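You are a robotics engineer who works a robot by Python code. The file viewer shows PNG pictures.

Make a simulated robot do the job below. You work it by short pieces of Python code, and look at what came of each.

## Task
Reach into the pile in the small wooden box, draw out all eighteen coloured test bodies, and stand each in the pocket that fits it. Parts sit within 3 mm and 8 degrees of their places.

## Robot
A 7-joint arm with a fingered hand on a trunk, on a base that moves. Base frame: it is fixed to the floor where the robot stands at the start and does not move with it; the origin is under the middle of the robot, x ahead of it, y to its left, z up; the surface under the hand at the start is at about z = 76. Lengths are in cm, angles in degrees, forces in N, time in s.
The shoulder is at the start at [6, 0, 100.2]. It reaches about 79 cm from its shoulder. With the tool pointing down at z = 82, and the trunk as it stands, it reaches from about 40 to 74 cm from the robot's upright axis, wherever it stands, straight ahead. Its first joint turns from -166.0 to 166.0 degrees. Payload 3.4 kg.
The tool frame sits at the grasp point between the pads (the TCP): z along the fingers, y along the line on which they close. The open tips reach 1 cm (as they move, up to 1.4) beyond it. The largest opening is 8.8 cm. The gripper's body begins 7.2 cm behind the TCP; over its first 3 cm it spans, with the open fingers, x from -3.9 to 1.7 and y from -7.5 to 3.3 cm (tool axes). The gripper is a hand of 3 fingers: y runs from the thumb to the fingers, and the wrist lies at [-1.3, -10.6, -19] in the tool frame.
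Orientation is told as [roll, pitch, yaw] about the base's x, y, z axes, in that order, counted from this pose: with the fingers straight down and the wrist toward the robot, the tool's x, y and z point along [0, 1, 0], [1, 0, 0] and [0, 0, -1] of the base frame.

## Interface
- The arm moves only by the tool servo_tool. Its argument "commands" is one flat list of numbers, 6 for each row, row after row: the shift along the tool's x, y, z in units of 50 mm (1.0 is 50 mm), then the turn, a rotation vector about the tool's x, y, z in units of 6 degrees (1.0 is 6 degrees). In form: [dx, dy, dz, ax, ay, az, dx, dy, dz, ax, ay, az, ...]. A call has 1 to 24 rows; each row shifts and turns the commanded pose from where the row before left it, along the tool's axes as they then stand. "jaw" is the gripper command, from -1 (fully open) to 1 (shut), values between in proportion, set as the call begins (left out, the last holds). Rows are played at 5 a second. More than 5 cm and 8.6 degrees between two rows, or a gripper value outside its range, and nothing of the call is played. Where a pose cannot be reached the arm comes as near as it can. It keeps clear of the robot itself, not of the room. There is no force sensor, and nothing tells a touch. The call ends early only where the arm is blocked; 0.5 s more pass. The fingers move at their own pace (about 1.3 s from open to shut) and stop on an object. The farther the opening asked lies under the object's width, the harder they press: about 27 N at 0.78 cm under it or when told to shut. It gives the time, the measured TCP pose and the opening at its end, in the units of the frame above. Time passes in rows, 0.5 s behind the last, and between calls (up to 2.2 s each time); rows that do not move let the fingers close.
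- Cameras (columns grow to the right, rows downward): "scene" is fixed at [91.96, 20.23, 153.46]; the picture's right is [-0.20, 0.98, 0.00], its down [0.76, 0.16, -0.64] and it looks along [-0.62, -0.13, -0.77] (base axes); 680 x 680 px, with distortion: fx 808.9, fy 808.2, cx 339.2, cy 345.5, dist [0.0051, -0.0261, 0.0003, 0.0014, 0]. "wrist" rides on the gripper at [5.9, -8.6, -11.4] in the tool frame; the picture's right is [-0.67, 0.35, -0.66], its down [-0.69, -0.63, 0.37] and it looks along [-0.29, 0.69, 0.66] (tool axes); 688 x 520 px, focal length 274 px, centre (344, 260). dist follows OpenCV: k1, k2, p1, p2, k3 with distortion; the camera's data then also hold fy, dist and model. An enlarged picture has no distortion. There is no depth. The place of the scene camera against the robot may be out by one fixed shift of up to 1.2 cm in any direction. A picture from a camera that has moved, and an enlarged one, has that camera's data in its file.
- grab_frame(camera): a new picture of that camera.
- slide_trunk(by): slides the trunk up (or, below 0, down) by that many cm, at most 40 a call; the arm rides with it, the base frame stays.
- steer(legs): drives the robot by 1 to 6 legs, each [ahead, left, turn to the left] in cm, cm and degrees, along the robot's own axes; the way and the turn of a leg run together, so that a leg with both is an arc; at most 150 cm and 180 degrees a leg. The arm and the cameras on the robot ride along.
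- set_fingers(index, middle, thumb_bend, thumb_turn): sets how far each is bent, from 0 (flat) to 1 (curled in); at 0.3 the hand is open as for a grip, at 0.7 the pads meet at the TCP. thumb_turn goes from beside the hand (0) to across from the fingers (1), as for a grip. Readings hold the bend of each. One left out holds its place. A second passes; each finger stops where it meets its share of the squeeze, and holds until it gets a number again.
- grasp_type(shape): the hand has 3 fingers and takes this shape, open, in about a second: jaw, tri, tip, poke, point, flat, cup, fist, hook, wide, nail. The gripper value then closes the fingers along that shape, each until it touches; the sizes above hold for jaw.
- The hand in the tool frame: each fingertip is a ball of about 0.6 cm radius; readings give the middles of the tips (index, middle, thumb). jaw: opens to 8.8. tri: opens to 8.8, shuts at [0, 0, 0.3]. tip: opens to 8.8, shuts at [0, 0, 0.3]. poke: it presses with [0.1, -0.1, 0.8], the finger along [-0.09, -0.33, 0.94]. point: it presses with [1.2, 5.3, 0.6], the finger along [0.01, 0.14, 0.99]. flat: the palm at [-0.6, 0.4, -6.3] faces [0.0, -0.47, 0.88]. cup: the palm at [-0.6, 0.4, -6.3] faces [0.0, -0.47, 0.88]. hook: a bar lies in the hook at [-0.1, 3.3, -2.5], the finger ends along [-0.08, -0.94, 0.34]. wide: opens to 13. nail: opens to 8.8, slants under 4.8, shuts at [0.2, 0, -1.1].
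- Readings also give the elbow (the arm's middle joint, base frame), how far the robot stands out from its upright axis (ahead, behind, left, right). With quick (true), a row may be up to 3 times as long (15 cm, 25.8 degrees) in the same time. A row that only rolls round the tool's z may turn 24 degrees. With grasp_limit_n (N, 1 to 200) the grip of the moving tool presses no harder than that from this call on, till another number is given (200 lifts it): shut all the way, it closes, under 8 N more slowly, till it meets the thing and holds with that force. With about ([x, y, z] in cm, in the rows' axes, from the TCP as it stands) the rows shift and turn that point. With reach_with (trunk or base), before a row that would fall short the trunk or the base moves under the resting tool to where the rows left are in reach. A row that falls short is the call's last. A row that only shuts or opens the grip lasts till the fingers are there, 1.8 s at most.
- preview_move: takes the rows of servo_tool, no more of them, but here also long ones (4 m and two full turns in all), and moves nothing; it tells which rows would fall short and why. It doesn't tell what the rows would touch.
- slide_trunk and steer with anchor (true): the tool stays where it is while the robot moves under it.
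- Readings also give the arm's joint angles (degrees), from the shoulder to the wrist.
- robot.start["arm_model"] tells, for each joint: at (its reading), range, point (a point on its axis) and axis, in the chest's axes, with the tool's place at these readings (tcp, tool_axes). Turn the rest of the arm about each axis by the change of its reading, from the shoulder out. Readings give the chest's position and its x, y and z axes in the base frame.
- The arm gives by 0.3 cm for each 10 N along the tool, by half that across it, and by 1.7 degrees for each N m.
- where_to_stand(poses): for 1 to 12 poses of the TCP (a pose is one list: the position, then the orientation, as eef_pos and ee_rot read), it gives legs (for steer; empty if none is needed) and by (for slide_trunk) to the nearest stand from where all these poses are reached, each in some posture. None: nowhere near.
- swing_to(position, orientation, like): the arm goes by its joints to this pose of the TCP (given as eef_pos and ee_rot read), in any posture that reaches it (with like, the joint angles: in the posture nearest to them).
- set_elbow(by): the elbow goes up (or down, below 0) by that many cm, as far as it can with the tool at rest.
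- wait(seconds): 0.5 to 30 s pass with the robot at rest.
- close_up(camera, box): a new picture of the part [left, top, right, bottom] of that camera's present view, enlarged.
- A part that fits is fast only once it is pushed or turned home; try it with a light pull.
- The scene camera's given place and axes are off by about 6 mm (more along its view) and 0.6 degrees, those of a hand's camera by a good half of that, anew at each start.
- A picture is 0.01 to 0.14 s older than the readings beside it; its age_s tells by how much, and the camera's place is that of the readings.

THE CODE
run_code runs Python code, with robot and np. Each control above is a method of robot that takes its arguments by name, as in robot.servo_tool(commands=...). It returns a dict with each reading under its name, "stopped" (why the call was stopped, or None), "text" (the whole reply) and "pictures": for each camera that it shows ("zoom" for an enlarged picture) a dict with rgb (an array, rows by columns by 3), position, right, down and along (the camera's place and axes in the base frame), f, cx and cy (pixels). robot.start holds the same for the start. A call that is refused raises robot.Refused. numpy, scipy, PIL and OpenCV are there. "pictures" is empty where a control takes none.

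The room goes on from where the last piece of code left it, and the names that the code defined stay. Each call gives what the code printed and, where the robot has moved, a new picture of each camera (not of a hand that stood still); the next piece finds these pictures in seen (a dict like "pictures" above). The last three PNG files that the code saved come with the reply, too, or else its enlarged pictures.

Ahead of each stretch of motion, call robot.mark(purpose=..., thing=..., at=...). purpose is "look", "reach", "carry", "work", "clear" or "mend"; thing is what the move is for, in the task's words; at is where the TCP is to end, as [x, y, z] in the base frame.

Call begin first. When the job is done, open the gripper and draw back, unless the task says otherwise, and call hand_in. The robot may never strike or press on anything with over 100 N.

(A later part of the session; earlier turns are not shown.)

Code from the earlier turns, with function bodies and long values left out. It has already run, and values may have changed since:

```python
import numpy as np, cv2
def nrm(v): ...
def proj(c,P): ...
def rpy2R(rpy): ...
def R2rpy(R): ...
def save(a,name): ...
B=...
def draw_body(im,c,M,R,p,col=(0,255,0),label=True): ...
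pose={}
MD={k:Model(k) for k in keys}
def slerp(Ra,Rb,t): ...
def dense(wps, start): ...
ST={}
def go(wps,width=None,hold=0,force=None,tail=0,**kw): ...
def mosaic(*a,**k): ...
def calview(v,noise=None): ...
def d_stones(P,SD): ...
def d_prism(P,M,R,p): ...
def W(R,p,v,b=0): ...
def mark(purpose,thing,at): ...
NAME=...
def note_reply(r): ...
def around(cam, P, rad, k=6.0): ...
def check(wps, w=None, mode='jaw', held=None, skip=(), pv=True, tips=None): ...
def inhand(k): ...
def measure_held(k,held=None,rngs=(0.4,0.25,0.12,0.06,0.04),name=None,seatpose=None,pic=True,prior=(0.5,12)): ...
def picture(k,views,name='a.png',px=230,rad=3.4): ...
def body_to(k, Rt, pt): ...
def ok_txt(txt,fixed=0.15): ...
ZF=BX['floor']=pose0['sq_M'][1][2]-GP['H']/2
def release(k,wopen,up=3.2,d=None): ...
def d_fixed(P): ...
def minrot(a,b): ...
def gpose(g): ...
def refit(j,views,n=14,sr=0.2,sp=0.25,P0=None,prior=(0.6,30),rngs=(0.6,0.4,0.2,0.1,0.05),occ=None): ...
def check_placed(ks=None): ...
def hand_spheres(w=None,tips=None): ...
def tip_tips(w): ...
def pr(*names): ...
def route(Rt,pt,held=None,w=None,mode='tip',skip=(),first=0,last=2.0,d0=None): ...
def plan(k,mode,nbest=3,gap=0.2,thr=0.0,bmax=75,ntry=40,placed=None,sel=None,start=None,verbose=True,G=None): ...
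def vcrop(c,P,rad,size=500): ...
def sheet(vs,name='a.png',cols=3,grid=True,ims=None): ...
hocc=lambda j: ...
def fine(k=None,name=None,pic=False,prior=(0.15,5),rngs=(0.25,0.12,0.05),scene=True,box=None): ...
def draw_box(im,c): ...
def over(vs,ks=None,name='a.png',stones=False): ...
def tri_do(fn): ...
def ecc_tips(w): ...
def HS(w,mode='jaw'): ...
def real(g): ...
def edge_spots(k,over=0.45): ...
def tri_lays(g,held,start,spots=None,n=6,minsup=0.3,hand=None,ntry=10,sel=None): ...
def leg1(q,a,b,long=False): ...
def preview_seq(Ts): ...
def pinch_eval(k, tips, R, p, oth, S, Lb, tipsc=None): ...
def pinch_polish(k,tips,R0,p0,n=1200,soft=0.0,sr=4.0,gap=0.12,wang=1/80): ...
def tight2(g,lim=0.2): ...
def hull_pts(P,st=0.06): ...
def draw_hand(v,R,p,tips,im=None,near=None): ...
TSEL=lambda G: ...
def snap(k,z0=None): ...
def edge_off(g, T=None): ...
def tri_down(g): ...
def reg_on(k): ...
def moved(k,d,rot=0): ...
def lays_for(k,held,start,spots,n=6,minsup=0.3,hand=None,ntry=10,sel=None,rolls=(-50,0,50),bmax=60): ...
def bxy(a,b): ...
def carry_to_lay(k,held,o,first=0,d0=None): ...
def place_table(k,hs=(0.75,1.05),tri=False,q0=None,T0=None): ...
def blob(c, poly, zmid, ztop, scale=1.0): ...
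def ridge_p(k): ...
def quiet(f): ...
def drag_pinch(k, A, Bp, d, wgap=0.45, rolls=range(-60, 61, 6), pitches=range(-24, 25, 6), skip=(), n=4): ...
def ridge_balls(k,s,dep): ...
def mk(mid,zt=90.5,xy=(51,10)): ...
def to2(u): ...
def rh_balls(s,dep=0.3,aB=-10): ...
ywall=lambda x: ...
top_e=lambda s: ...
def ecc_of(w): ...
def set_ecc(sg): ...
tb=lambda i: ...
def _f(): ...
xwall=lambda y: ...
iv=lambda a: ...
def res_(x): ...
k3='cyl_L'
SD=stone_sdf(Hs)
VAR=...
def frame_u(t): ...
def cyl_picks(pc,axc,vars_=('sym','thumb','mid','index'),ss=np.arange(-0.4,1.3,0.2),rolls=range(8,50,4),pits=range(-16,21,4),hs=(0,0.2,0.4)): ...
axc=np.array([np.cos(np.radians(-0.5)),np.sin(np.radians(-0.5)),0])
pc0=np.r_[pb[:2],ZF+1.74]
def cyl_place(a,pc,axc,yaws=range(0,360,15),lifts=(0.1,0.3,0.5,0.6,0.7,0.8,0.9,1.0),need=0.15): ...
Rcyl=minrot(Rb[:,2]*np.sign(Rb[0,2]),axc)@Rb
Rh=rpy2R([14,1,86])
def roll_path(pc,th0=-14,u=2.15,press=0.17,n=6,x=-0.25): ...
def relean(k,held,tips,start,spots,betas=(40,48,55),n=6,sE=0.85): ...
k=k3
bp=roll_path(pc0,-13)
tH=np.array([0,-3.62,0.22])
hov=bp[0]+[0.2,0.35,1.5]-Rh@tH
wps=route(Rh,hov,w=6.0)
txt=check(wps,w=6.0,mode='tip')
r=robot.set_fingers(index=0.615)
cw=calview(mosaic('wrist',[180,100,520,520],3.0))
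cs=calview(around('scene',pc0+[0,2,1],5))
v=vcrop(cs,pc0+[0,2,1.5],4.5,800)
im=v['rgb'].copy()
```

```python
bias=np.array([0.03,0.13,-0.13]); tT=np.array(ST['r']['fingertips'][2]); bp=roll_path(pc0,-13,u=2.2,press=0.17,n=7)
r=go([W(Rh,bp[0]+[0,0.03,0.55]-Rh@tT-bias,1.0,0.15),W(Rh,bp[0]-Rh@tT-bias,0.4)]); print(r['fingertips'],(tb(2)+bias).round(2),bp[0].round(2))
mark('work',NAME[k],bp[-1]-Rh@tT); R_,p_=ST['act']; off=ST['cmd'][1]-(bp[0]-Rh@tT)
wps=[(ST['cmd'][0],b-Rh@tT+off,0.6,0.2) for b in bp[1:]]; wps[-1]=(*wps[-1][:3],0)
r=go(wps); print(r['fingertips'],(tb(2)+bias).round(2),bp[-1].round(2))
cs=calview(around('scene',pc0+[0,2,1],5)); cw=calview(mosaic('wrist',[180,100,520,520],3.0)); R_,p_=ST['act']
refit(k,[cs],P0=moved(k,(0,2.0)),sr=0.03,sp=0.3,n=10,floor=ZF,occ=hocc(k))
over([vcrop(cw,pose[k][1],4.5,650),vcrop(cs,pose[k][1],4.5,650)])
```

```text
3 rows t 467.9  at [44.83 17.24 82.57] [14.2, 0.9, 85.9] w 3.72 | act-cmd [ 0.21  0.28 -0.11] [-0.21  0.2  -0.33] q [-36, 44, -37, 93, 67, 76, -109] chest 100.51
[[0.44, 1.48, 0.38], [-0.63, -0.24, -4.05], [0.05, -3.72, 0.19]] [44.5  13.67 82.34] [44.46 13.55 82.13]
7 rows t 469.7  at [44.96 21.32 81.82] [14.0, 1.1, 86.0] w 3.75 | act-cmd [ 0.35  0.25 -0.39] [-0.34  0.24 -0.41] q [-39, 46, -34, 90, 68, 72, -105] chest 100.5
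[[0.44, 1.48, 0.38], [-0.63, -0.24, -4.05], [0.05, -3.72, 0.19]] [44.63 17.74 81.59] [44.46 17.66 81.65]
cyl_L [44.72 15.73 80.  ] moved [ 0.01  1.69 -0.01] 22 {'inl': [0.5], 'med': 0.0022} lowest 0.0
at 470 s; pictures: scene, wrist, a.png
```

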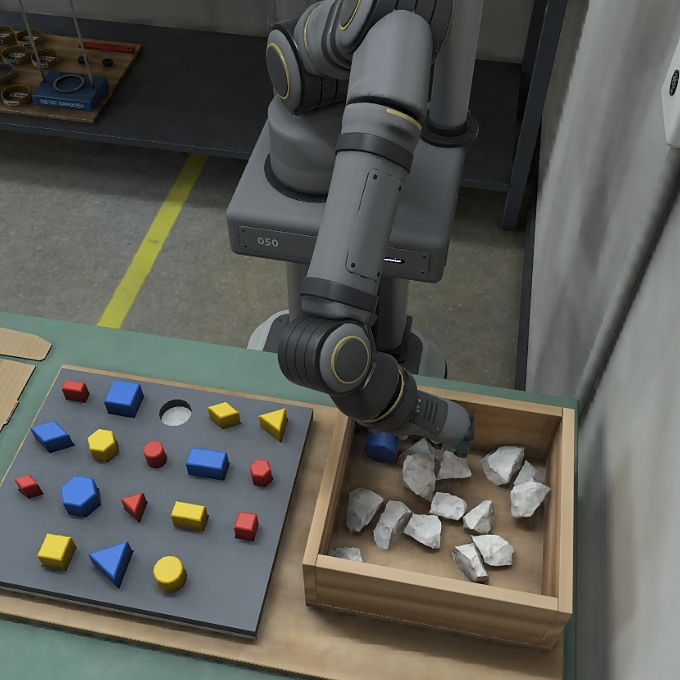

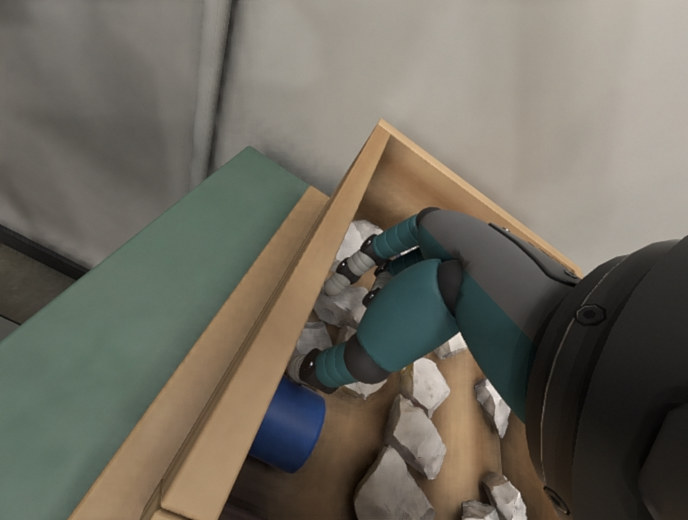

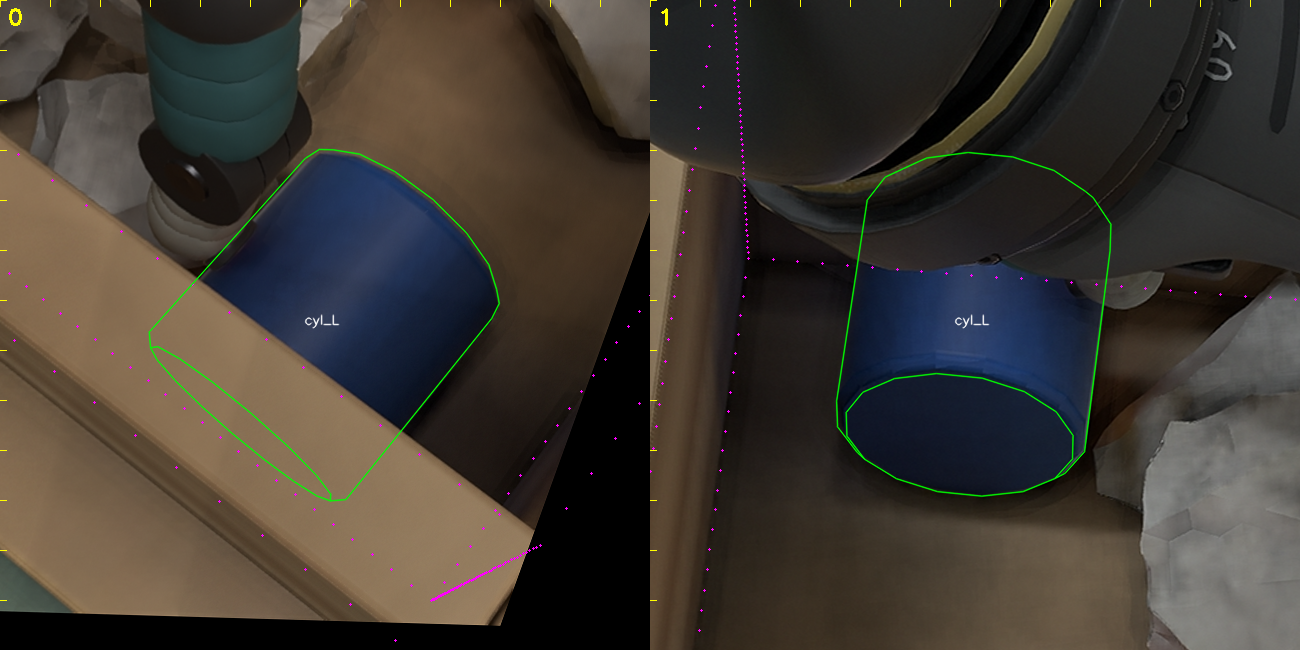

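```python
pose[k]=(minrot(pose[k][0][:,2]*np.sign(pose[k][0][0,2]),nrm(pose[k][0][:,2]*np.sign(pose[k][0][0,2])*[1,1,0]))@pose[k][0],np.r_[pose[k][1][:2],ZF+1.74]); print(pose[k][0][:,2].round(3))
EE={}
for vn,t in (('now',np.array(ST['r']['fingertips'])),('t4.1',np.array([[0.45,1.1,0.36],[-0.63,-0.24,-4.05],[0.0,-4.1,0.2]])),('thumb',VAR['thumb'])):
    best=None
    for ro,pi_,h in ((14,0,0.25),(12,7,0.35),(10,4,0.2)):
        Rs0=rpy2R([ro,pi_,90])@frame_u(t); ps0=pose[k][1]+axc*-0.85+[0,0,h]-Rs0@(t[0]+t[2])/2
        try: e=quiet(lambda:pinch_polish(k,t,Rs0,ps0,n=700,wang=1/100))
        except Exception as ex: continue
        if best is None or e['pc']<best['pc']: best=e
    e=best; EE[vn]=e; T_=t[[0,2]]@e['R'].T+e['p']-pose[k][1]; print(vn,'pc %.2f'%e['pc'],e['parts'][[0,2]].round(2),e['gaps'].round(2),'al %.0f mg %.2f me %.2f'%(e['al'],e['mg'],e['me']),R2rpy(e['R']).round(),'ball heights',T_[:,2].round(2),'s',T_[:,0].round(2))
    S,Lb=hand_spheres(tips=t); Pw=S[:,:3]@e['R'].T+e['p']; ds=d_stones(Pw,SD)-S[:,3]; df=d_fixed(Pw)-S[:,3]
    for i in np.where((ds<0.3)|(df<0.3))[0]: print('    ',Lb[i],S[i].round(1),Pw[i].round(2),'st %.2f fix %.2f'%(ds[i],df[i]))
```

```text
[ 1.   -0.01  0.  ]
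now pc -3.02 [0.25 0.25] [0.5  0.12] al 7 mg 0.53 me 0.48 [ 9.  6. 86.] ball heights [-0.09  0.57] s [-1.1  -1.01]
     0 [0.5 1.8 0.1 0.6] [43.67 18.84 80.22] st 0.25 fix 0.29
     0 [0.4 1.5 0.4 0.6] [43.62 18.54 79.92] st 0.27 fix 0.28
     3 [ 0.  -3.9 -1.6  0.8] [43.98 13.36 82.35] st 4.45 fix 0.25
     2 [ 0.  -3.7  0.2  0.6] [43.71 13.36 80.59] st 4.01 fix 0.30
     3 [0.4 1.7 0.8 0.3] [43.58 18.73 79.52] st 0.27 fix 0.52
t4.1 pc -3.25 [0.25 0.26] [0.5  0.12] al 4 mg 0.56 me 0.31 [10.  3. 85.] ball heights [-0.06  0.33] s [-1.06 -1.06]
     0 [0.5 1.4 0.  0.6] [43.71 18.83 80.26] st 0.28 fix 0.34
     0 [0.4 1.1 0.4 0.6] [43.66 18.53 79.95] st 0.27 fix 0.32
     3 [-0.9  2.6 -2.6  0.8] [45.65 20.02 82.59] st 0.28 fix 2.11
     2 [ 0.  -4.1 -0.4  0.7] [43.76 13.36 80.93] st 4.03 fix 0.28
     2 [ 0.  -4.1  0.2  0.6] [43.66 13.32 80.35] st 3.98 fix 0.25
     3 [0.4 1.3 0.7 0.3] [43.62 18.73 79.55] st 0.26 fix 0.55
     3 [ 0.  -4.5  0.4  0.3] [43.59 12.88 80.2 ] st 4.65 fix 0.26
thumb pc -3.24 [0.25 0.26] [0.52 0.12] al 5 mg 0.73 me 0.18 [14. -0. 84.] ball heights [0.19 0.2 ] s [-0.88 -0.95]
     3 [0.4 0.9 0.7 0.3] [43.77 18.79 79.82] st 0.26 fix 0.70
     3 [ 0.  -5.   0.3  0.3] [43.7  12.87 80.1 ] st 4.59 fix 0.25
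at 470 s; pictures: none, as the robot has not moved
```

```python
e=EE['now']; R_,p_=ST['act']; hov=e['p']+[0.15,0.05,1.7]
wps=[W(R_,p_+[0,0.05,1.2],1.5,0.4),W(slerp(R_,e['R'],0.7),np.r_[hov[:2]+[0.1,1.0],p_[2]+1.5]-bias,2.0,0.6),W(e['R'],hov-bias,1.2)]
txt=check(wps); mark('reach',NAME[k],e['p']); r=go(wps); print(r['fingertips'])
cs=calview(around('scene',pose[k][1]+[0,0,1],5)); cw=calview(mosaic('wrist',[180,100,520,520],3.0)); R_,p_=ST['act']
im0=vcrop(cw,pose[k][1]+[0,0,2],6,750); v=vcrop(cs,pose[k][1]+[0,0,1],4.5,750); ims=[]
for vv in (im0,v):
    im=vv['rgb'].copy(); draw_box(im,vv); draw_body(im,vv,MD[k],*pose[k])
    for i in (0,2):
        P_=tb(i); u=proj(vv,P_); cv2.circle(im,(int(u[0]),int(u[1])),int(0.6*vv['f']/np.linalg.norm(P_-vv['position'])),(0,255,255),1,cv2.LINE_AA)
    ims.append(im)
sheet([im0,v],'a.png',2,ims=ims); print(tb(0).round(2),tb(2).round(2))
```

```text
rows 4 hand: fixed 0.17@93% bodies 0.04@0% stones 0.09@0% | ik 0.02 arm 4.0 q [-42, 39, -39, 100, 63, 68, -111] | every row is in reach
4 rows t 471.1  at [44.02 16.86 82.37] [8.7, 5.7, 86.8] w 3.75 | act-cmd [ 0.22  0.12 -0.23] [-0.1  -0.13  0.09] q [-42, 40, -39, 100, 64, 68, -111] chest 100.41
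[[0.44, 1.48, 0.38], [-0.63, -0.24, -4.05], [0.05, -3.72, 0.19]]
[43.61 18.33 81.91] [43.73 13.15 82.56]
at 471 s; pictures: scene, wrist, a.png
```

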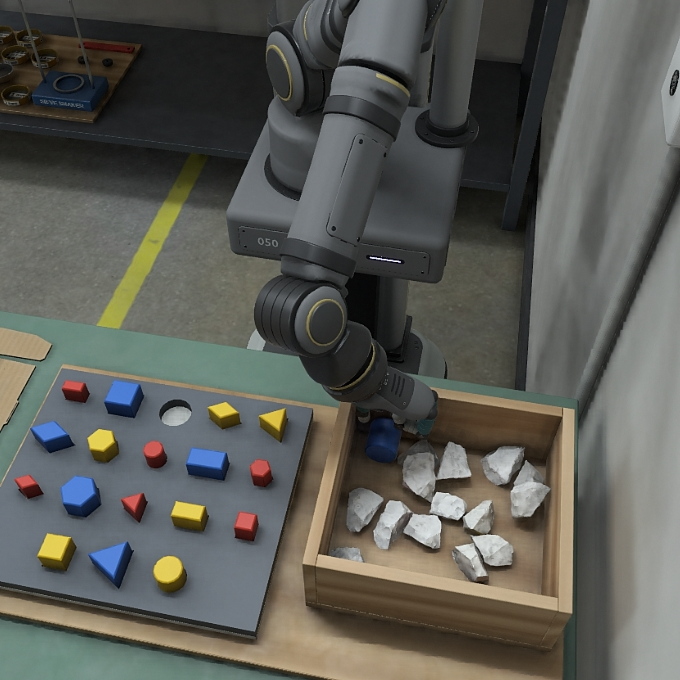

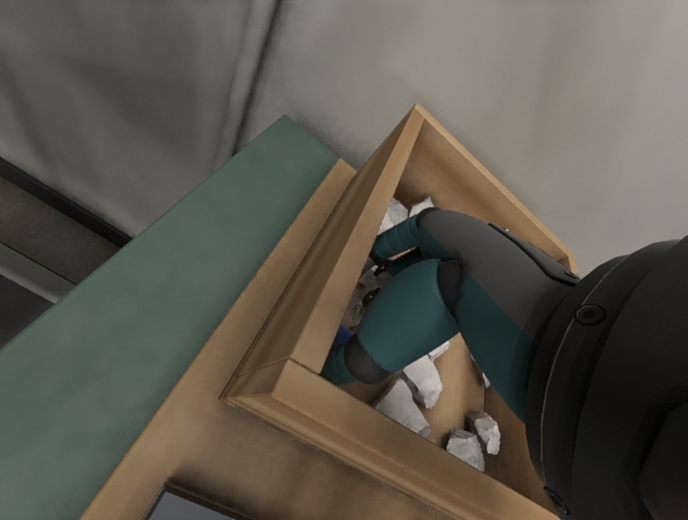

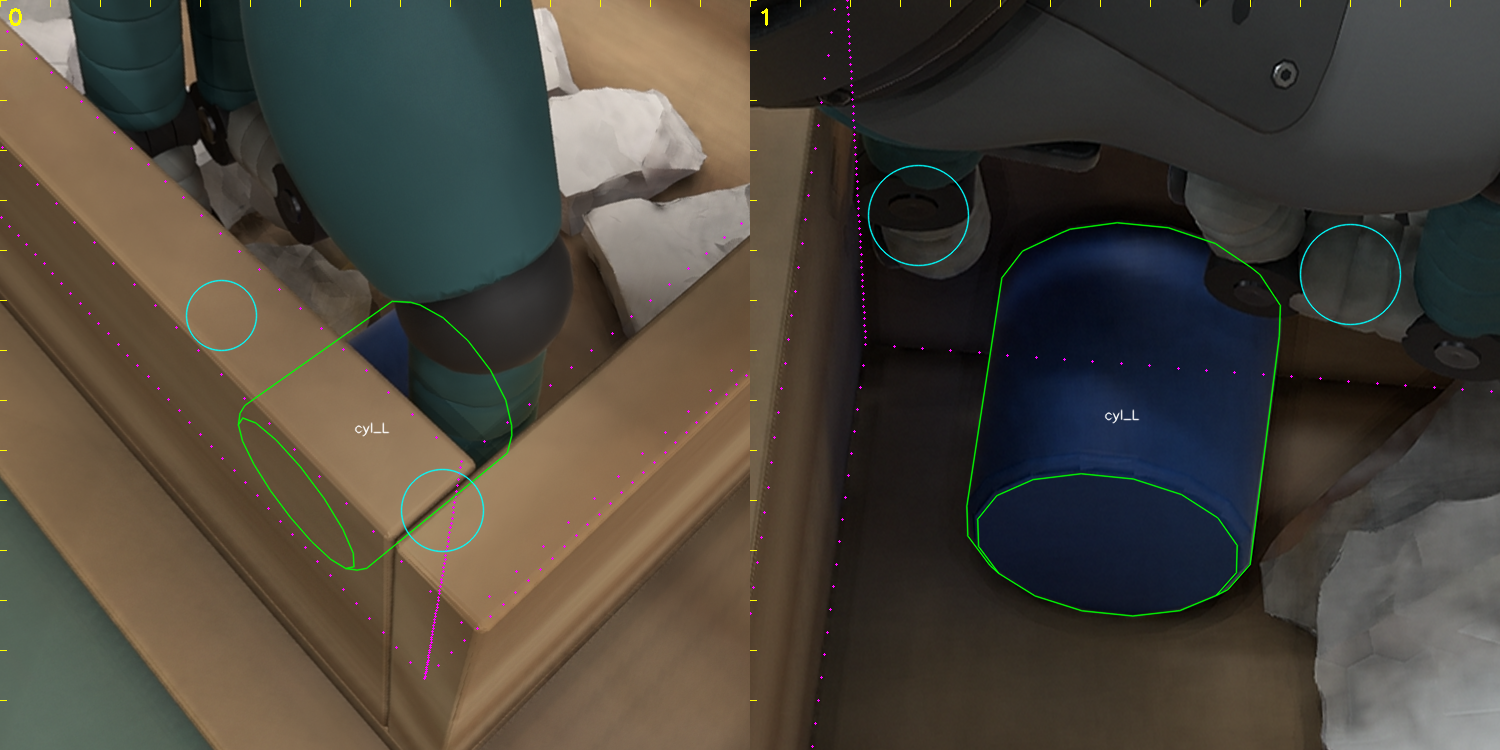

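```python
bias=np.array([0.03,0.19,-0.15]); r=go([W(e['R'],e['p']+[0.06,0,0.8]-bias,1.0,0.3),W(e['R'],e['p']+[0.06,0,-0.05]-bias,0.5)]); print(r['fingertips'],(tb(0)+bias-pose[k][1]).round(2),(tb(2)+bias-pose[k][1]).round(2))
def tips_pic(name='a.png',b=None):
    cs=calview(around('scene',pose[k][1]+[0,0,0.5],5)); v=vcrop(cs,pose[k][1]+[0,0,0.5],4.5,800); im=np.clip(v['rgb']*1.6,0,255).astype(np.uint8); draw_box(im,v); draw_body(im,v,MD[k],*pose[k])
    for i in (0,2):
        P_=tb(i)+(bias if b is None else b); u=proj(v,P_); cv2.circle(im,(int(u[0]),int(u[1])),int(0.6*v['f']/np.linalg.norm(P_-v['position'])),(0,255,255),1,cv2.LINE_AA)
    save(im,name); return cs
cs=tips_pic()
```

```text
3 rows t 472.3  at [43.97 16.94 80.37] [9.1, 5.9, 86.2] w 3.75 | act-cmd [ 0.14  0.18 -0.33] [0.04 0.08 0.05] q [-41, 42, -38, 100, 66, 66, -112] chest 100.41
[[0.44, 1.48, 0.38], [-0.63, -0.24, -4.05], [0.05, -3.72, 0.19]] [-1.12  2.87 -0.25] [-1.03 -2.3   0.41]
at 472 s; pictures: scene, wrist, a.png
```

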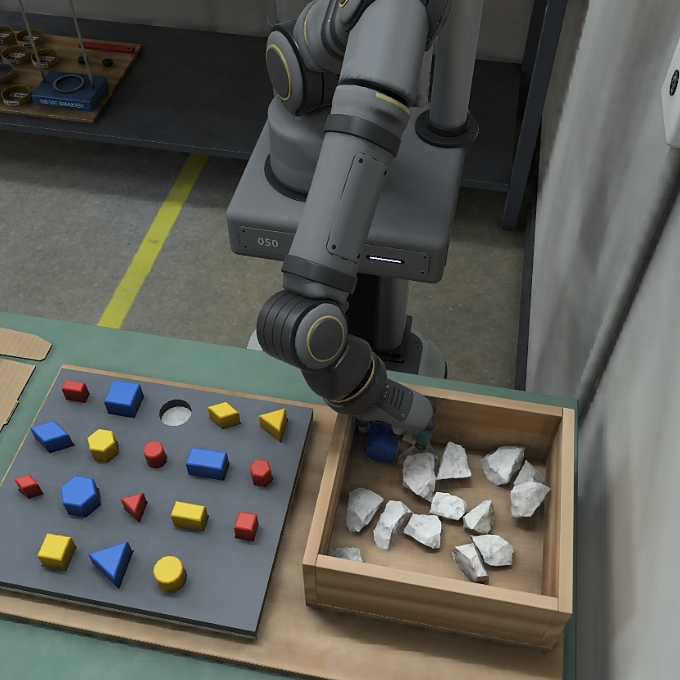

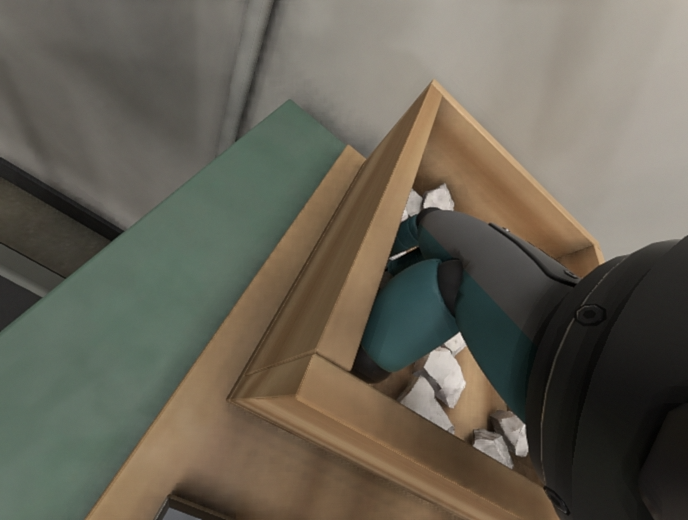

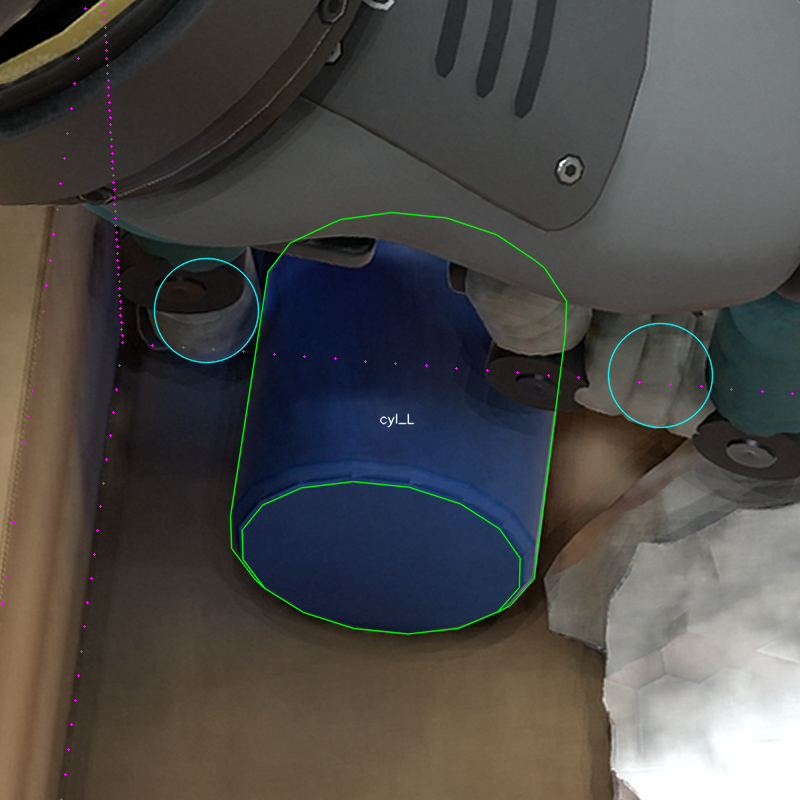

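```python
r=robot.set_fingers(index=0.77,thumb_bend=0.58); note_reply(r); print(r['fingertips'],r['bend'],r['width'])
t=np.array(r['fingertips']); print('between',np.linalg.norm(t[0]-t[2])-1.2)
assert np.linalg.norm(t[0]-t[2])-1.2<3.6
cs=calview(around('scene',pose[k][1],4)); R_,p_=ST['act']; refit(k,[cs],sr=0.03,sp=0.1,n=6,floor=ZF,occ=hocc(k)); ST['act']=(R_,p_+bias); h0=inhand(k); ST['act']=(R_,p_)
mark('carry',NAME[k],(43,-6.5,81.5)); r=go([W(R_,p_+[0.4,0,2.2],1.0)]); print(r['fingertips'])
R_,p_=ST['act']; pose[k]=(R_@h0[1],R_@h0[2]+p_+bias); cs=tips_pic(); print(pose[k][1].round(2))
```

```text
[[0.58, 1.32, 0.25], [-0.63, -0.24, -4.05], [-0.02, -2.79, 0.3]] [0.63, 0.93, 0.54, 1.0] 2.8
between 2.9538656694698258
cyl_L [44.76 16.34 80.01] moved [ 0.04  0.61 -0.01] 4 {'inl': [0.5], 'med': 0.0076} lowest -0.0
3 rows t 474.3  at [44.34 17.05 82.74] [9.1, 5.9, 86.3] w 2.8 | act-cmd [ 0.1   0.29 -0.17] [-0.03  0.04 -0.06] q [-41, 40, -39, 98, 63, 68, -109] chest 100.41
[[0.62, 1.45, 0.34], [-0.63, -0.24, -4.05], [-0.02, -2.79, 0.3]]
[45.12 16.46 82.36]
at 474 s; pictures: scene, wrist, a.png
```

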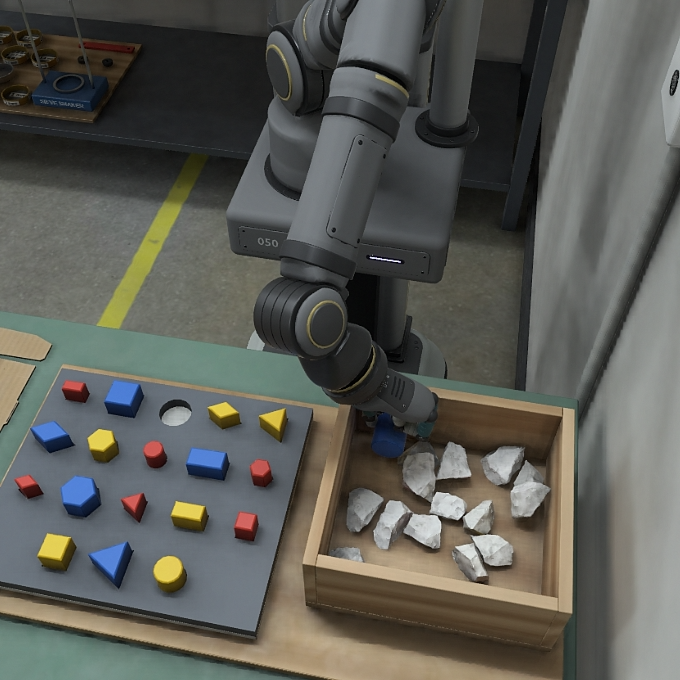

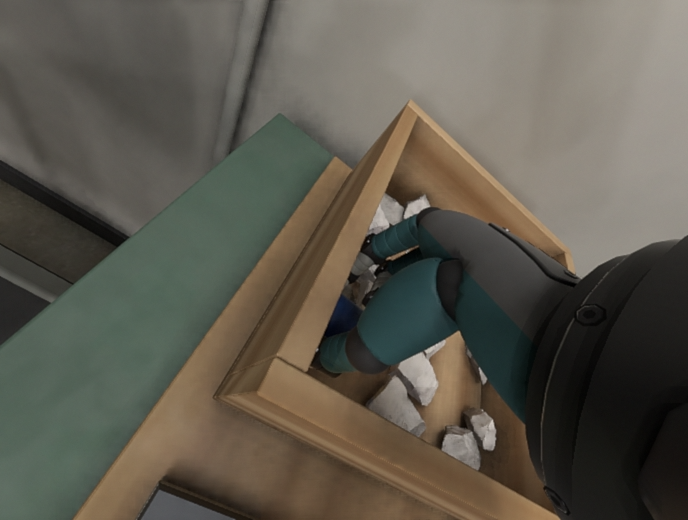

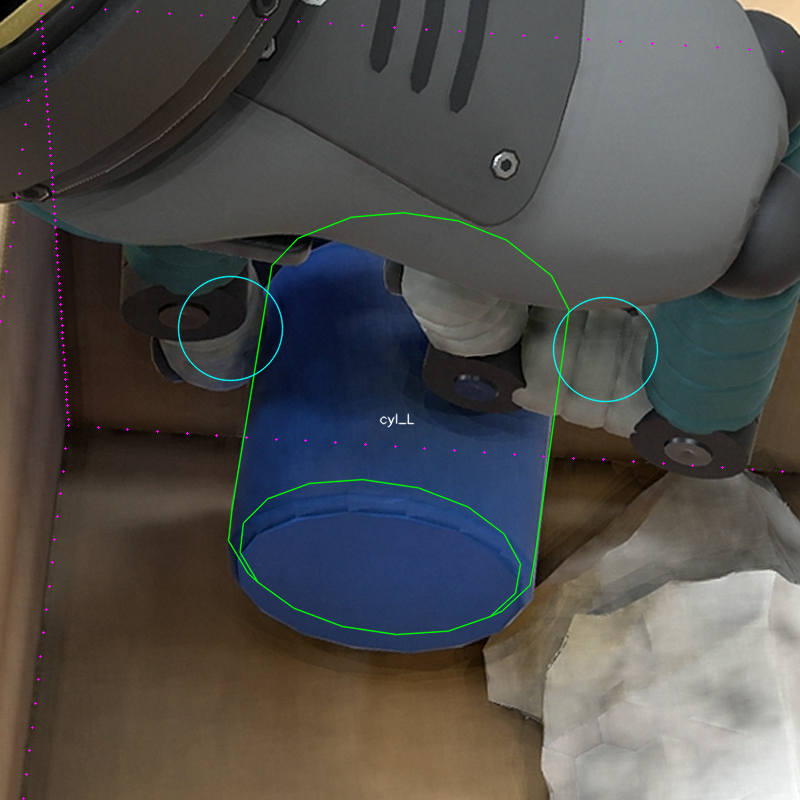

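```python
R_,p_=ST['act']; refit(k,[cs],sr=0.1,sp=0.15,n=14,occ=hocc(k),prior=(0.15,25)); a_=pose[k][0][:,2]*np.sign(pose[k][0][0,2]); print(a_.round(2))
ST['act']=(R_,p_+bias); held=inhand(k); print([(tb(i)-pose[k][1]).round(2) for i in (0,2)]); picture(k,[cs])
spots=[((48.1,-7.7),y) for y in (0,180)]+[((x,y),yw) for x,y in ((48.0,-10.0),(48.0,-5.4),(48.4,-10.5),(48.4,-4.9),(63.9,4.3),(64.5,4.0),(63.9,-19.3),(48.3,4.8),(48.3,1.3),(44.5,-10.4),(44.5,-5)) for yw in (0,180,90,-90,45,-45,135,-135)]+[((x,y),yw) for x,y in ((42.8,-7.7),(43.0,-6.5),(43.2,-6.0),(43.0,-8.8)) for yw in (90,-90)]
RL=relean(k,held,ST['r']['fingertips'],(ST['q'],ST['act']),spots,n=12)
```

```text
cyl_L [45.3  16.43 82.19] moved [ 0.18 -0.03 -0.17] 6 {'inl': [0.66], 'med': 0.0025} lowest 2.13
[ 1.   -0.01 -0.04]
[array([-1.5 ,  2.27,  0.01]), array([-1.14, -1.98,  0.39])]
1.01 [ 63.9 -19.3] -90 end -1 beta 40 [3.01 1.18 0.42 0.55] [ 7.  0. -3.] [-50.  -7.  -5.] [40.  5.  8.]
       [ -1.  67. -50.  62.  85.  51. -58.] [-38.  90. -78.  80.  66.  15. -33.] [  1.  47. -41. 106.  87.  76. -82.]
1.09 [ 63.9 -19.3] -90 end -1 beta 48 [3.01 1.18 1.13 0.32] [ 7.  0. -3.] [-42.  -6.  -6.] [48.  6. -6.]
       [ -1.  67. -50.  62.  85.  51. -58.] [-34.  80. -71.  80.  69.  15. -43.] [  2.  47. -40. 114.  98.  75. -78.]
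1.22 [63.9  4.3] -90 end 1 beta 48 [2.79 1.18 0.56 0.48] [ 7.  0. -3.] [42.  5. -7.] [-48.  -7. -20.]
       [-35.  58. -51.  81.  79.  34. -40.] [-12.  60. -36.  78. 100.  54. -48.] [-81.  88. -77. 120.  44.  26.   3.]
1.23 [64.5  4. ] -90 end 1 beta 48 [2.49 1.2  0.54 0.48] [ 7.  0. -3.] [42.  5. -7.] [-48.  -7. -20.]
       [-34.  60. -51.  79.  79.  35. -39.] [-11.  61. -36.  75.  99.  54. -47.] [-81.  88. -77. 120.  45.  26.   2.]
1.24 [43.  -6.5] -90 end 1 beta 55 [1.23 0.83 0.83 0.68] [ 7.  0. -3.] [35.  4. -7.] [-55.  -7.  -5.]
       [ -38.   23.  -58.  135.  104.   30. -101.] [-12.  38. -50. 125.  98.  65. -85.] [-72.  58. -57. 129.  95. -22. -73.]
1.27 [43.  -6.5] -90 end 1 beta 48 [1.23 0.83 0.64 0.48] [ 7.  0. -3.] [42.  5. -7.] [-48.  -7. -20.]
       [ -38.   23.  -58.  135.  104.   30. -101.] [ -6.  42. -48. 122.  98.  72. -82.] [-82.  93. -79. 120.  52.  29.  -3.]
1.28 [43.2 -6. ] -90 end 1 beta 48 [0.71 0.5  0.5  0.48] [ 7.  0. -3.] [42.  5. -7.] [-48.  -7. -20.]
       [ -38.   23.  -57.  135.  104.   30. -100.] [ -7.  42. -47. 122.  99.  72. -82.] [-82.  92. -79. 120.  52.  29.  -3.]
1.28 [43.2 -6. ] -90 end 1 beta 40 [0.71 0.5  0.44 0.68] [ 7.  0. -3.] [50.  6. -6.] [-40.  -6. -21.]
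       [ -38.   23.  -57.  135.  104.   30. -100.] [ -2.  46. -44. 119.  99.  80. -80.] [-79.  83. -78. 123.  57.  24. -10.]
1.31 [63.9  4.3] -90 end 1 beta 55 [2.79 1.18 0.91 0.68] [ 7.  0. -3.] [35.  4. -7.] [-55.  -7.  -5.]
       [-35.  58. -51.  81.  79.  34. -40.] [-16.  58. -39.  80.  97.  49. -48.] [-86.  87. -72. 129.  59.   9. -19.]
1.32 [64.5  4. ] -90 end 1 beta 55 [2.49 1.2  0.88 0.68] [ 7.  0. -3.] [35.  4. -7.] [-55.  -7.  -5.]
       [-34.  60. -51.  79.  79.  35. -39.] [-15.  59. -39.  77.  96.  50. -46.] [-86.  87. -72. 129.  60.   9. -20.]
1.34 [ 63.9 -19.3] -135 end 1 beta 40 [2.43 1.18 0.9  0.59] [  7.   0. -48.] [ 50.   6. -51.] [-40.  -6. -51.]
       [-18.  74. -68.  67.  70.  40.   5.] [  3.  59. -38.  86. 122.  43. -44.] [-66.  85. -78. 101.  30.  54.  31.]
1.51 [ 63.9 -19.3] -135 end 1 beta 48 [2.43 1.18 1.1  0.48] [  7.   0. -48.] [ 42.   5. -52.] [-48.  -7. -20.]
       [-18.  74. -68.  67.  70.  40.   5.] [ -2.  59. -43.  86. 114.  37. -38.] [-81.  90. -77. 120.  47.  27.   1.]
at 474 s; pictures: a.png
```

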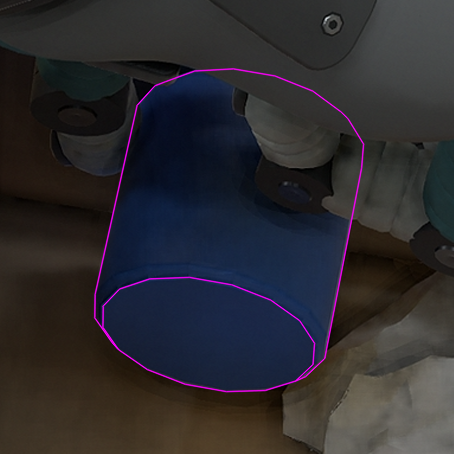

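```python
o=[a for a in RL if tuple(a['xy'])==(43.0,-6.5) and a['be']==55][0]; T=o['T']; P=o['P']
preview_seq([T,(o['R2'],o['p2']),(o['Rp'],o['pp'])])
R_,p_=ST['act']; wps=[W(R_,p_+[0.9,0,2.5],1.5,0.8),W(slerp(R_,T[0],0.05),np.r_[p_[:2]+[1.2,-0.3],90.3],3.0,3),W(slerp(R_,T[0],0.8),np.r_[T[1][:2]+[0.6,5],89.0],3.6,4),W(T[0],T[1]+[0,0,2.5],3.0,1.0),W(T[0],T[1]+[0,0,1.0],1.3)]
txt=check(wps,held=held); assert ok_txt(txt,0.2)
mark('carry',NAME[k],T[1]); r=go(wps); print(r['fingertips']); assert r['width']>2.0
measure_held(k,held); print('off',(pose[k][1]-P[1]).round(2),pose[k][0][:,2].round(2))
```

```text
9 chain: every row is in reach
rows 16 hand: fixed 0.46@0% bodies 0.87@98% stones 1.72@0% | body (after 4 cm): [1.   1.29 9.  ] | ik 0.01 arm 4.1 q [-37, 19, -58, 135, 97, 28, -97] | every row is in reach
16 rows t 478.1  at [43.67 -5.77 82.76] [6.5, 0.4, -3.6] w 2.77 | act-cmd [ 0.04  0.26 -0.01] [-0.34 -0.16 -0.14] q [-40, 20, -60, 136, 99, 28, -98] chest 100.44
[[0.64, 1.33, 0.33], [-0.63, -0.24, -4.05], [-0.02, -2.79, 0.3]]
cam {'n': 610, 'inl': 0.64, 'rot': array([ 0.1 ,  0.23, -0.18]), 'sh': array([-0.15,  0.05, -0.02])} body {'inl': [0.41, 0.46], 'med': 0.0044, 'phases': [0.0054, 0.0044, 0.006, 0.0057]}
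off [-0.01 -0.08  0.99] [ 0.01 -0.99 -0.1 ]
at 478 s; pictures: scene, wrist, a.png
```

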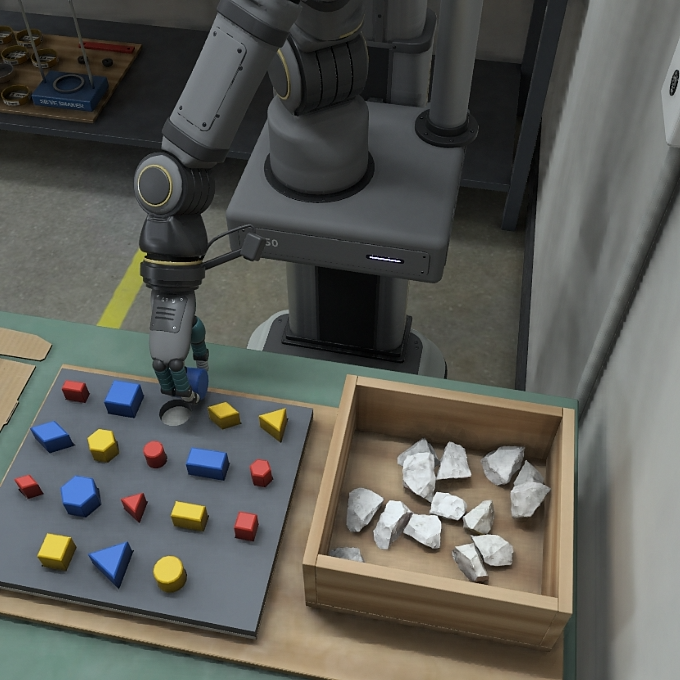

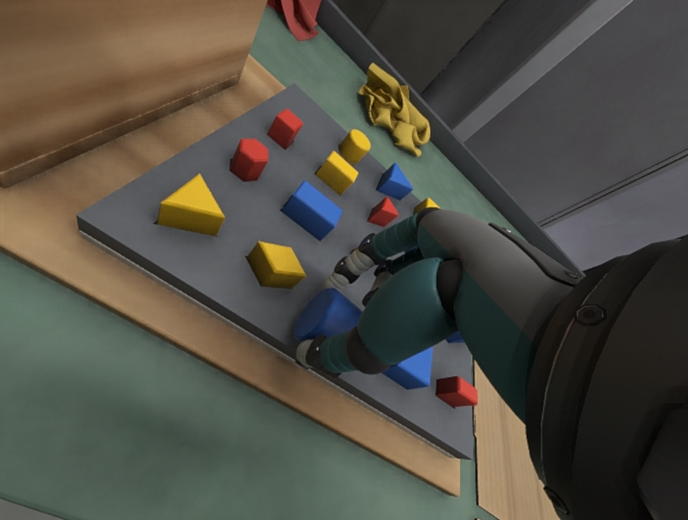

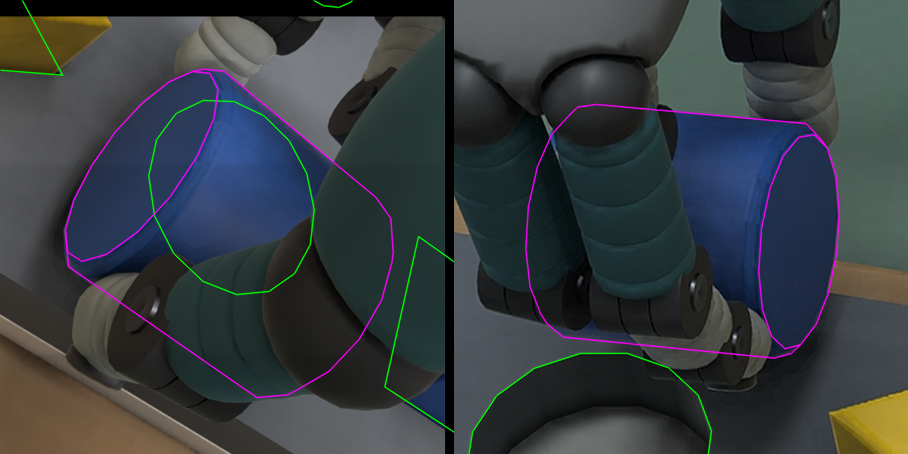

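```python
Rb,pb=pose[k]; a_=Rb[:,2]*np.sign(-Rb[1,2]); ay=np.array([np.sin(np.radians(B['yaw'])),-np.cos(np.radians(B['yaw'])),0]); P=(minrot(a_,ay)@Rb,np.r_[43.0,-6.5,B['o'][2]+1.72])
go([(*body_to(k,P[0],P[1]+[0,0,0.35]),0.8,0.2),(*body_to(k,P[0],P[1]+[0,0,-0.02]),0.5)]); pose[k]=P
R_,p_=ST['act']; mark('clear',NAME[k],p_)
r=robot.set_fingers(index=0.545,thumb_bend=0.44); note_reply(r); print(r['fingertips'],r['bend'])
t=np.array(r['fingertips']); print('between',np.linalg.norm(t[0]-t[2])-1.2)
c=fine(k,prior=(0.3,8),pic=True); print((pose[k][1]-P[1]).round(2),pose[k][0][:,2].round(2),[(tb(i)-pose[k][1]).round(2) for i in (0,2)])
```

```text
3 rows t 479.2  at [43.64 -5.48 81.66] [0.9, -0.2, -3.6] w 2.77 | act-cmd [-0.    0.4   0.01] [ 0.04 -0.17 -0.08] q [-44, 22, -59, 137, 110, 23, -107] chest 100.44
[[0.49, 2.28, 0.25], [-0.63, -0.24, -4.05], [-0.18, -3.59, 0.23]] [0.54, 0.93, 0.44, 1.0]
between 4.7081469176045365
cam {'n': 518, 'inl': 0.8, 'rot': array([ 0.02,  0.12, -0.16]), 'sh': array([-0.04, -0.08, -0.05])}
cyl_L moved [ 0.11 -0.02 -0.02] [0.1 4.  0.3] {'inl': [0.44, 0.42], 'med': 0.0072, 'phases': [0.0072, 0.008, 0.0079, 0.0078]}
[ 0.11 -0.02 -0.02] [ 0.02 -1.   -0.  ] [array([2.79, 1.3 , 0.35]), array([-3.11,  1.02,  0.35])]
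at 481 s; pictures: scene, wrist, a.png
```

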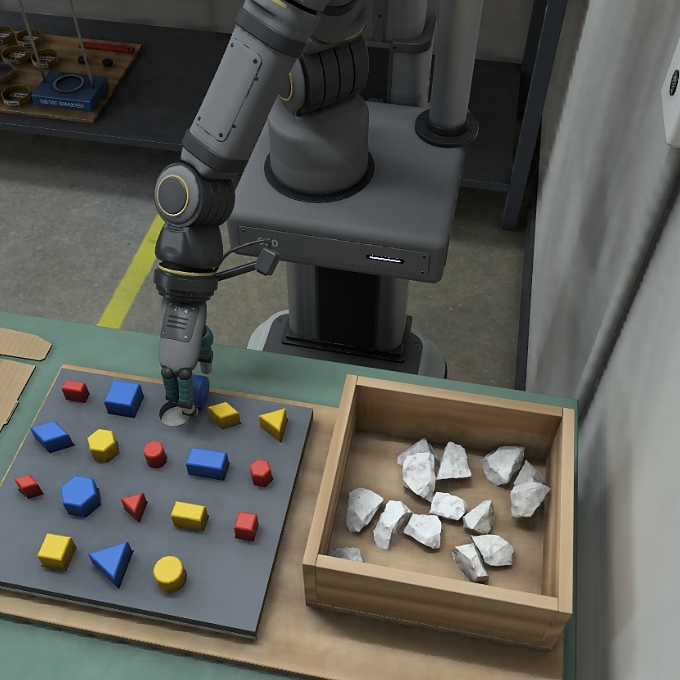

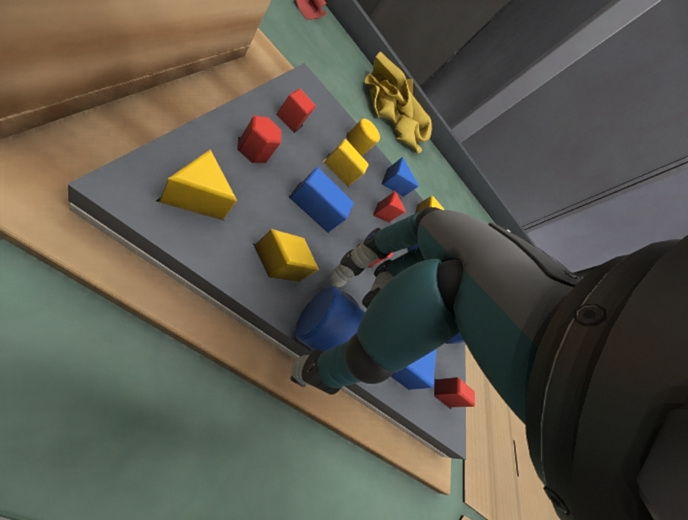

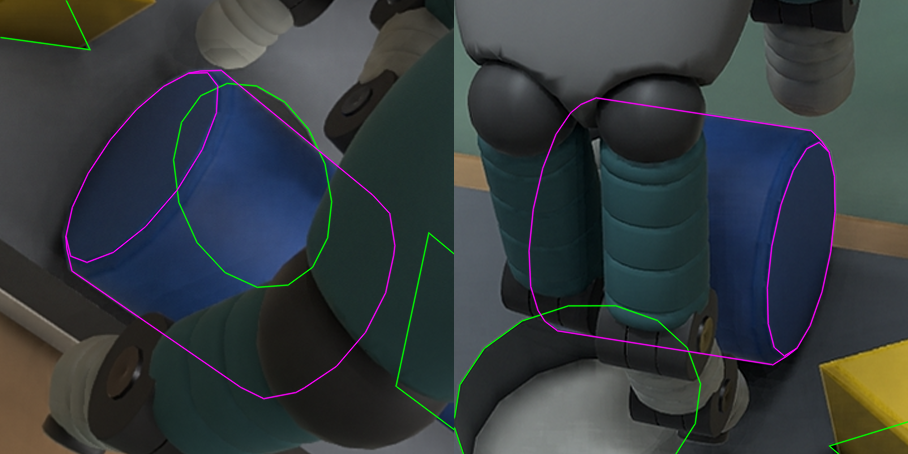

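```python
snap(k); print(pose[k][1].round(2))
G=plan(k,'tip',nbest=8,gap=0.3,thr=0.15,bmax=56,ntry=60,sel=lambda G:(G['al']<7)&(G['mg']>0.55))
```

```text
snap [0.   0.   0.01] 1.3
[43.11 -6.52 80.99]
cyl_L tip cost -0.56 cl 0.69 al 1 cv 1 mg 1.25/1.00 beta -40 h 1.40 w 3.45 lift 0.1 pick [50 11  1] place [-40   0 -44]
      [ -1.  48. -44. 113.  90.  81. -74.] [-68.  85. -79. 104.  38.  51.  18.]
cyl_L tip cost -0.51 cl 0.39 al 1 cv 1 mg 1.25/1.00 beta -40 h 1.40 w 3.45 lift 0.1 pick [50 19  1] place [-40   0 -22]
      [ -2.  48. -45. 109.  85.  80. -65.] [-76.  77. -76. 120.  47.  26.  -6.]
cyl_L tip cost -0.50 cl 0.77 al 1 cv 1 mg 0.90/1.00 beta -40 h 1.05 w 3.45 lift 0.1 pick [50  4  1] place [-40   0 -22]
      [  1.  48. -43. 115.  95.  84. -83.] [-77.  80. -78. 120.  53.  28. -10.]
cyl_L tip cost -0.46 cl 1.25 al 1 cv 1 mg 1.25/1.00 beta -40 h 1.40 w 3.45 lift 0.1 pick [50 -4  1] place [-40   0 -44]
      [  2.  49. -42. 117. 101.  87. -92.] [-68.  88. -80. 104.  41.  52.  16.]
cyl_L tip cost -0.40 cl 0.84 al 1 cv 1 mg 0.60/1.00 beta -40 h 0.75 w 3.45 lift 0.1 pick [50 -4  1] place [-40   0 -59]
      [  3.  50. -42. 116. 100.  88. -92.] [-60.  88. -81.  93.  35.  67.  29.]
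cyl_L tip cost -0.37 cl 1.19 al 1 cv 1 mg 0.90/1.00 beta -40 h 1.05 w 3.45 lift 0.1 pick [ 50 -11   1] place [-40   0 -22]
      [   5.   51.  -40.  118.  105.   92. -100.] [-77.  83. -79. 120.  57.  30. -13.]
cyl_L tip cost -0.35 cl 0.41 al 1 cv 1 mg 0.90/1.00 beta 40 h 1.05 w 3.45 lift 0.1 pick [-50  11   1] place [ 40   0 -14]
      [-85.  70. -75. 131.  58.  16. -44.] [ -9.  41. -46. 127. 111.  67. -88.]
cyl_L tip cost -0.33 cl 0.73 al 1 cv 1 mg 0.60/1.00 beta -30 h 0.75 w 3.45 lift 0.1 pick [ 60 -19   1] place [-30   0 -14]
      [  14.   59.  -33.  111.  106.  103. -103.] [-73.  61. -75. 128.  73.  15. -42.]
at 481 s; pictures: none, as the robot has not moved
```

```python
g=G[2]; Rg,pg=gpose(g); R_,p_=ST['act']; assert preview_seq([(g['Rp'],g['pp'])]) or True
wo=4.6; t=tip_tips(wo); mid=(t[0]+t[2])/2; m1=pg+Rg@mid; m0=np.r_[m1[0],(p_+R_@mid)[1]-0.15,(p_+R_@mid)[2]]
wps=[W(slerp(R_,Rg,f),m0+(m1-m0)*f-slerp(R_,Rg,f)@mid,1.2,0.3) for f in (0.12,0.5)]+[W(Rg,pg,1.0)]
txt=check(wps,w=wo,mode='tip'); check(wps,pv=False)
Ds=dense(wps,ST['cmd']); S,Lb=HS(wo,'tip'); dd=[(d_prism(S[:,:3]@(R_@ST['cmd'][0].T@d[0]).T+d[1]+p_-ST['cmd'][1],MD[k],*pose[k])-S[:,3]).min() for d in Ds[::max(1,len(Ds)//12)]]; print(np.round(dd,2))
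```

```text
3 chain: every row is in reach
rows 9 hand: fixed 0.90@93% bodies -0.19@50% stones 9.00@0% | ik 0.01 arm 3.9 q [3, 48, -42, 114, 94, 83, -83] | every row is in reach
rows 9 hand: fixed 1.29@53% bodies -0.19@50% stones 9.00@0% | ik 0.01 arm 3.9 q [3, 48, -42, 114, 94, 83, -83]
[ 0.11  0.45  0.39  0.27  0.14  0.   -0.14 -0.18 -0.07  0.12  0.34  0.55  0.57]
at 481 s; pictures: scene, wrist
```

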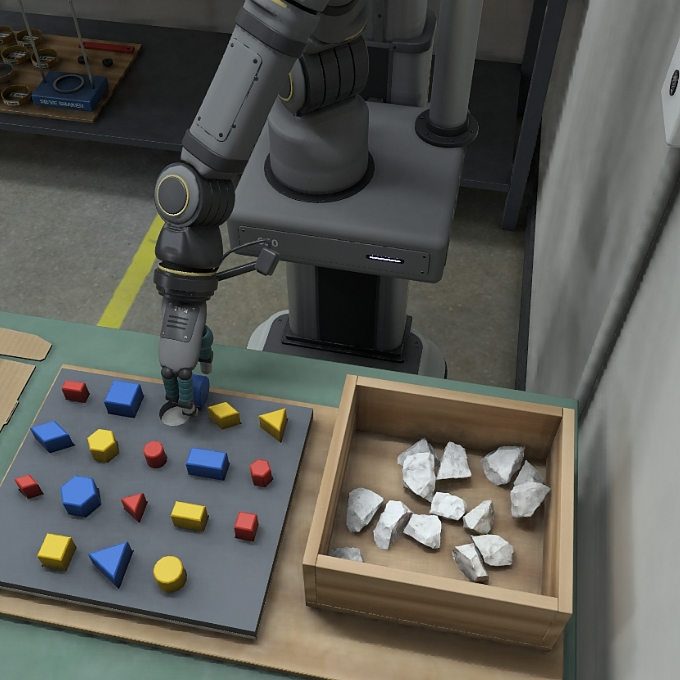

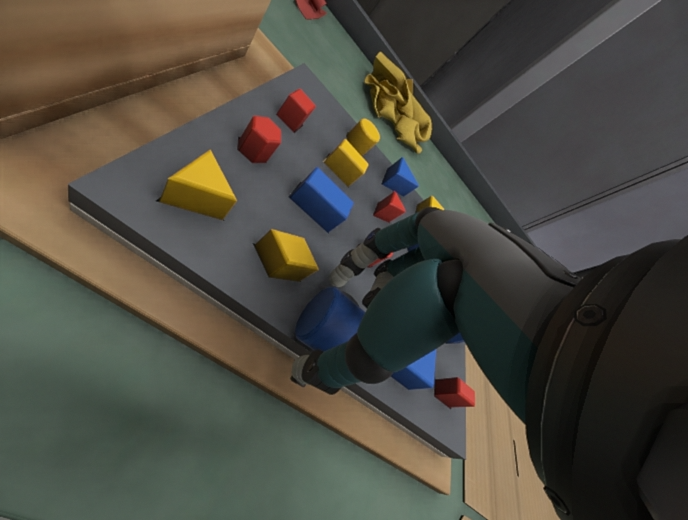

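```python
wps=[W(slerp(R_,Rg,f),m0+(m1-m0)*u+[0,0,dz]-slerp(R_,Rg,f)@mid,1.2,0.3) for f,u,dz in ((0.1,0.15,0.3),(0.45,0.65,0.75),(0.8,0.95,0.45))]+[W(Rg,pg,1.0)]
txt=check(wps,w=wo,mode='tip')
Ds=dense(wps,ST['cmd']); dd=[(d_prism(S[:,:3]@(R_@ST['cmd'][0].T@d[0]).T+d[1]+p_-ST['cmd'][1],MD[k],*pose[k])-S[:,3]).min() for d in Ds[::max(1,len(Ds)//12)]]; print(np.round(dd,2)); assert min(dd[1:])>0.3
mark('reach',NAME[k],pg); r=go(wps,width=wo); print(r['fingertips'],r['shape'])
c=fine(k,prior=(0.2,5),pic=True); snap(k); print([(tb(i)-pose[k][1]).round(2) for i in (0,2)])
```

```text
rows 8 hand: fixed 0.95@96% bodies 0.11@0% stones 9.00@0% | ik 0.01 arm 3.9 q [3, 48, -42, 114, 94, 83, -83] | every row is in reach
[0.11 0.55 0.64 0.64 0.65 0.63 0.58 0.48 0.45 0.49 0.58 0.57 0.57]
8 rows t 483.2  at [43.17 -7.57 81.08] [49.8, 3.7, 1.3] w 4.55 | act-cmd [-0.02  0.23 -0.14] [-0.22 -0.04  0.12] q [3, 47, -41, 115, 94, 83, -84] chest 100.44
[[-0.03, 2.77, 0.33], [-0.63, -0.24, -4.05], [0.05, -2.99, 0.2]] tip
cam {'n': 542, 'inl': 0.82, 'rot': array([-0.01,  0.04, -0.22]), 'sh': array([ 0.02, -0.07, -0.1 ])}
cyl_L moved [-0.02  0.01  0.03] [ 0.4 -9.5 -0.4] {'inl': [0.73, 0.89], 'med': 0.0053, 'phases': [0.0086, 0.0062, 0.0053, 0.006]}
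snap [ 0.    0.   -0.03] 9.5
[array([ 2.84, -0.83, -0.43]), array([-2.89, -1.  ,  0.1 ])]
at 483 s; pictures: scene, wrist, a.png
```

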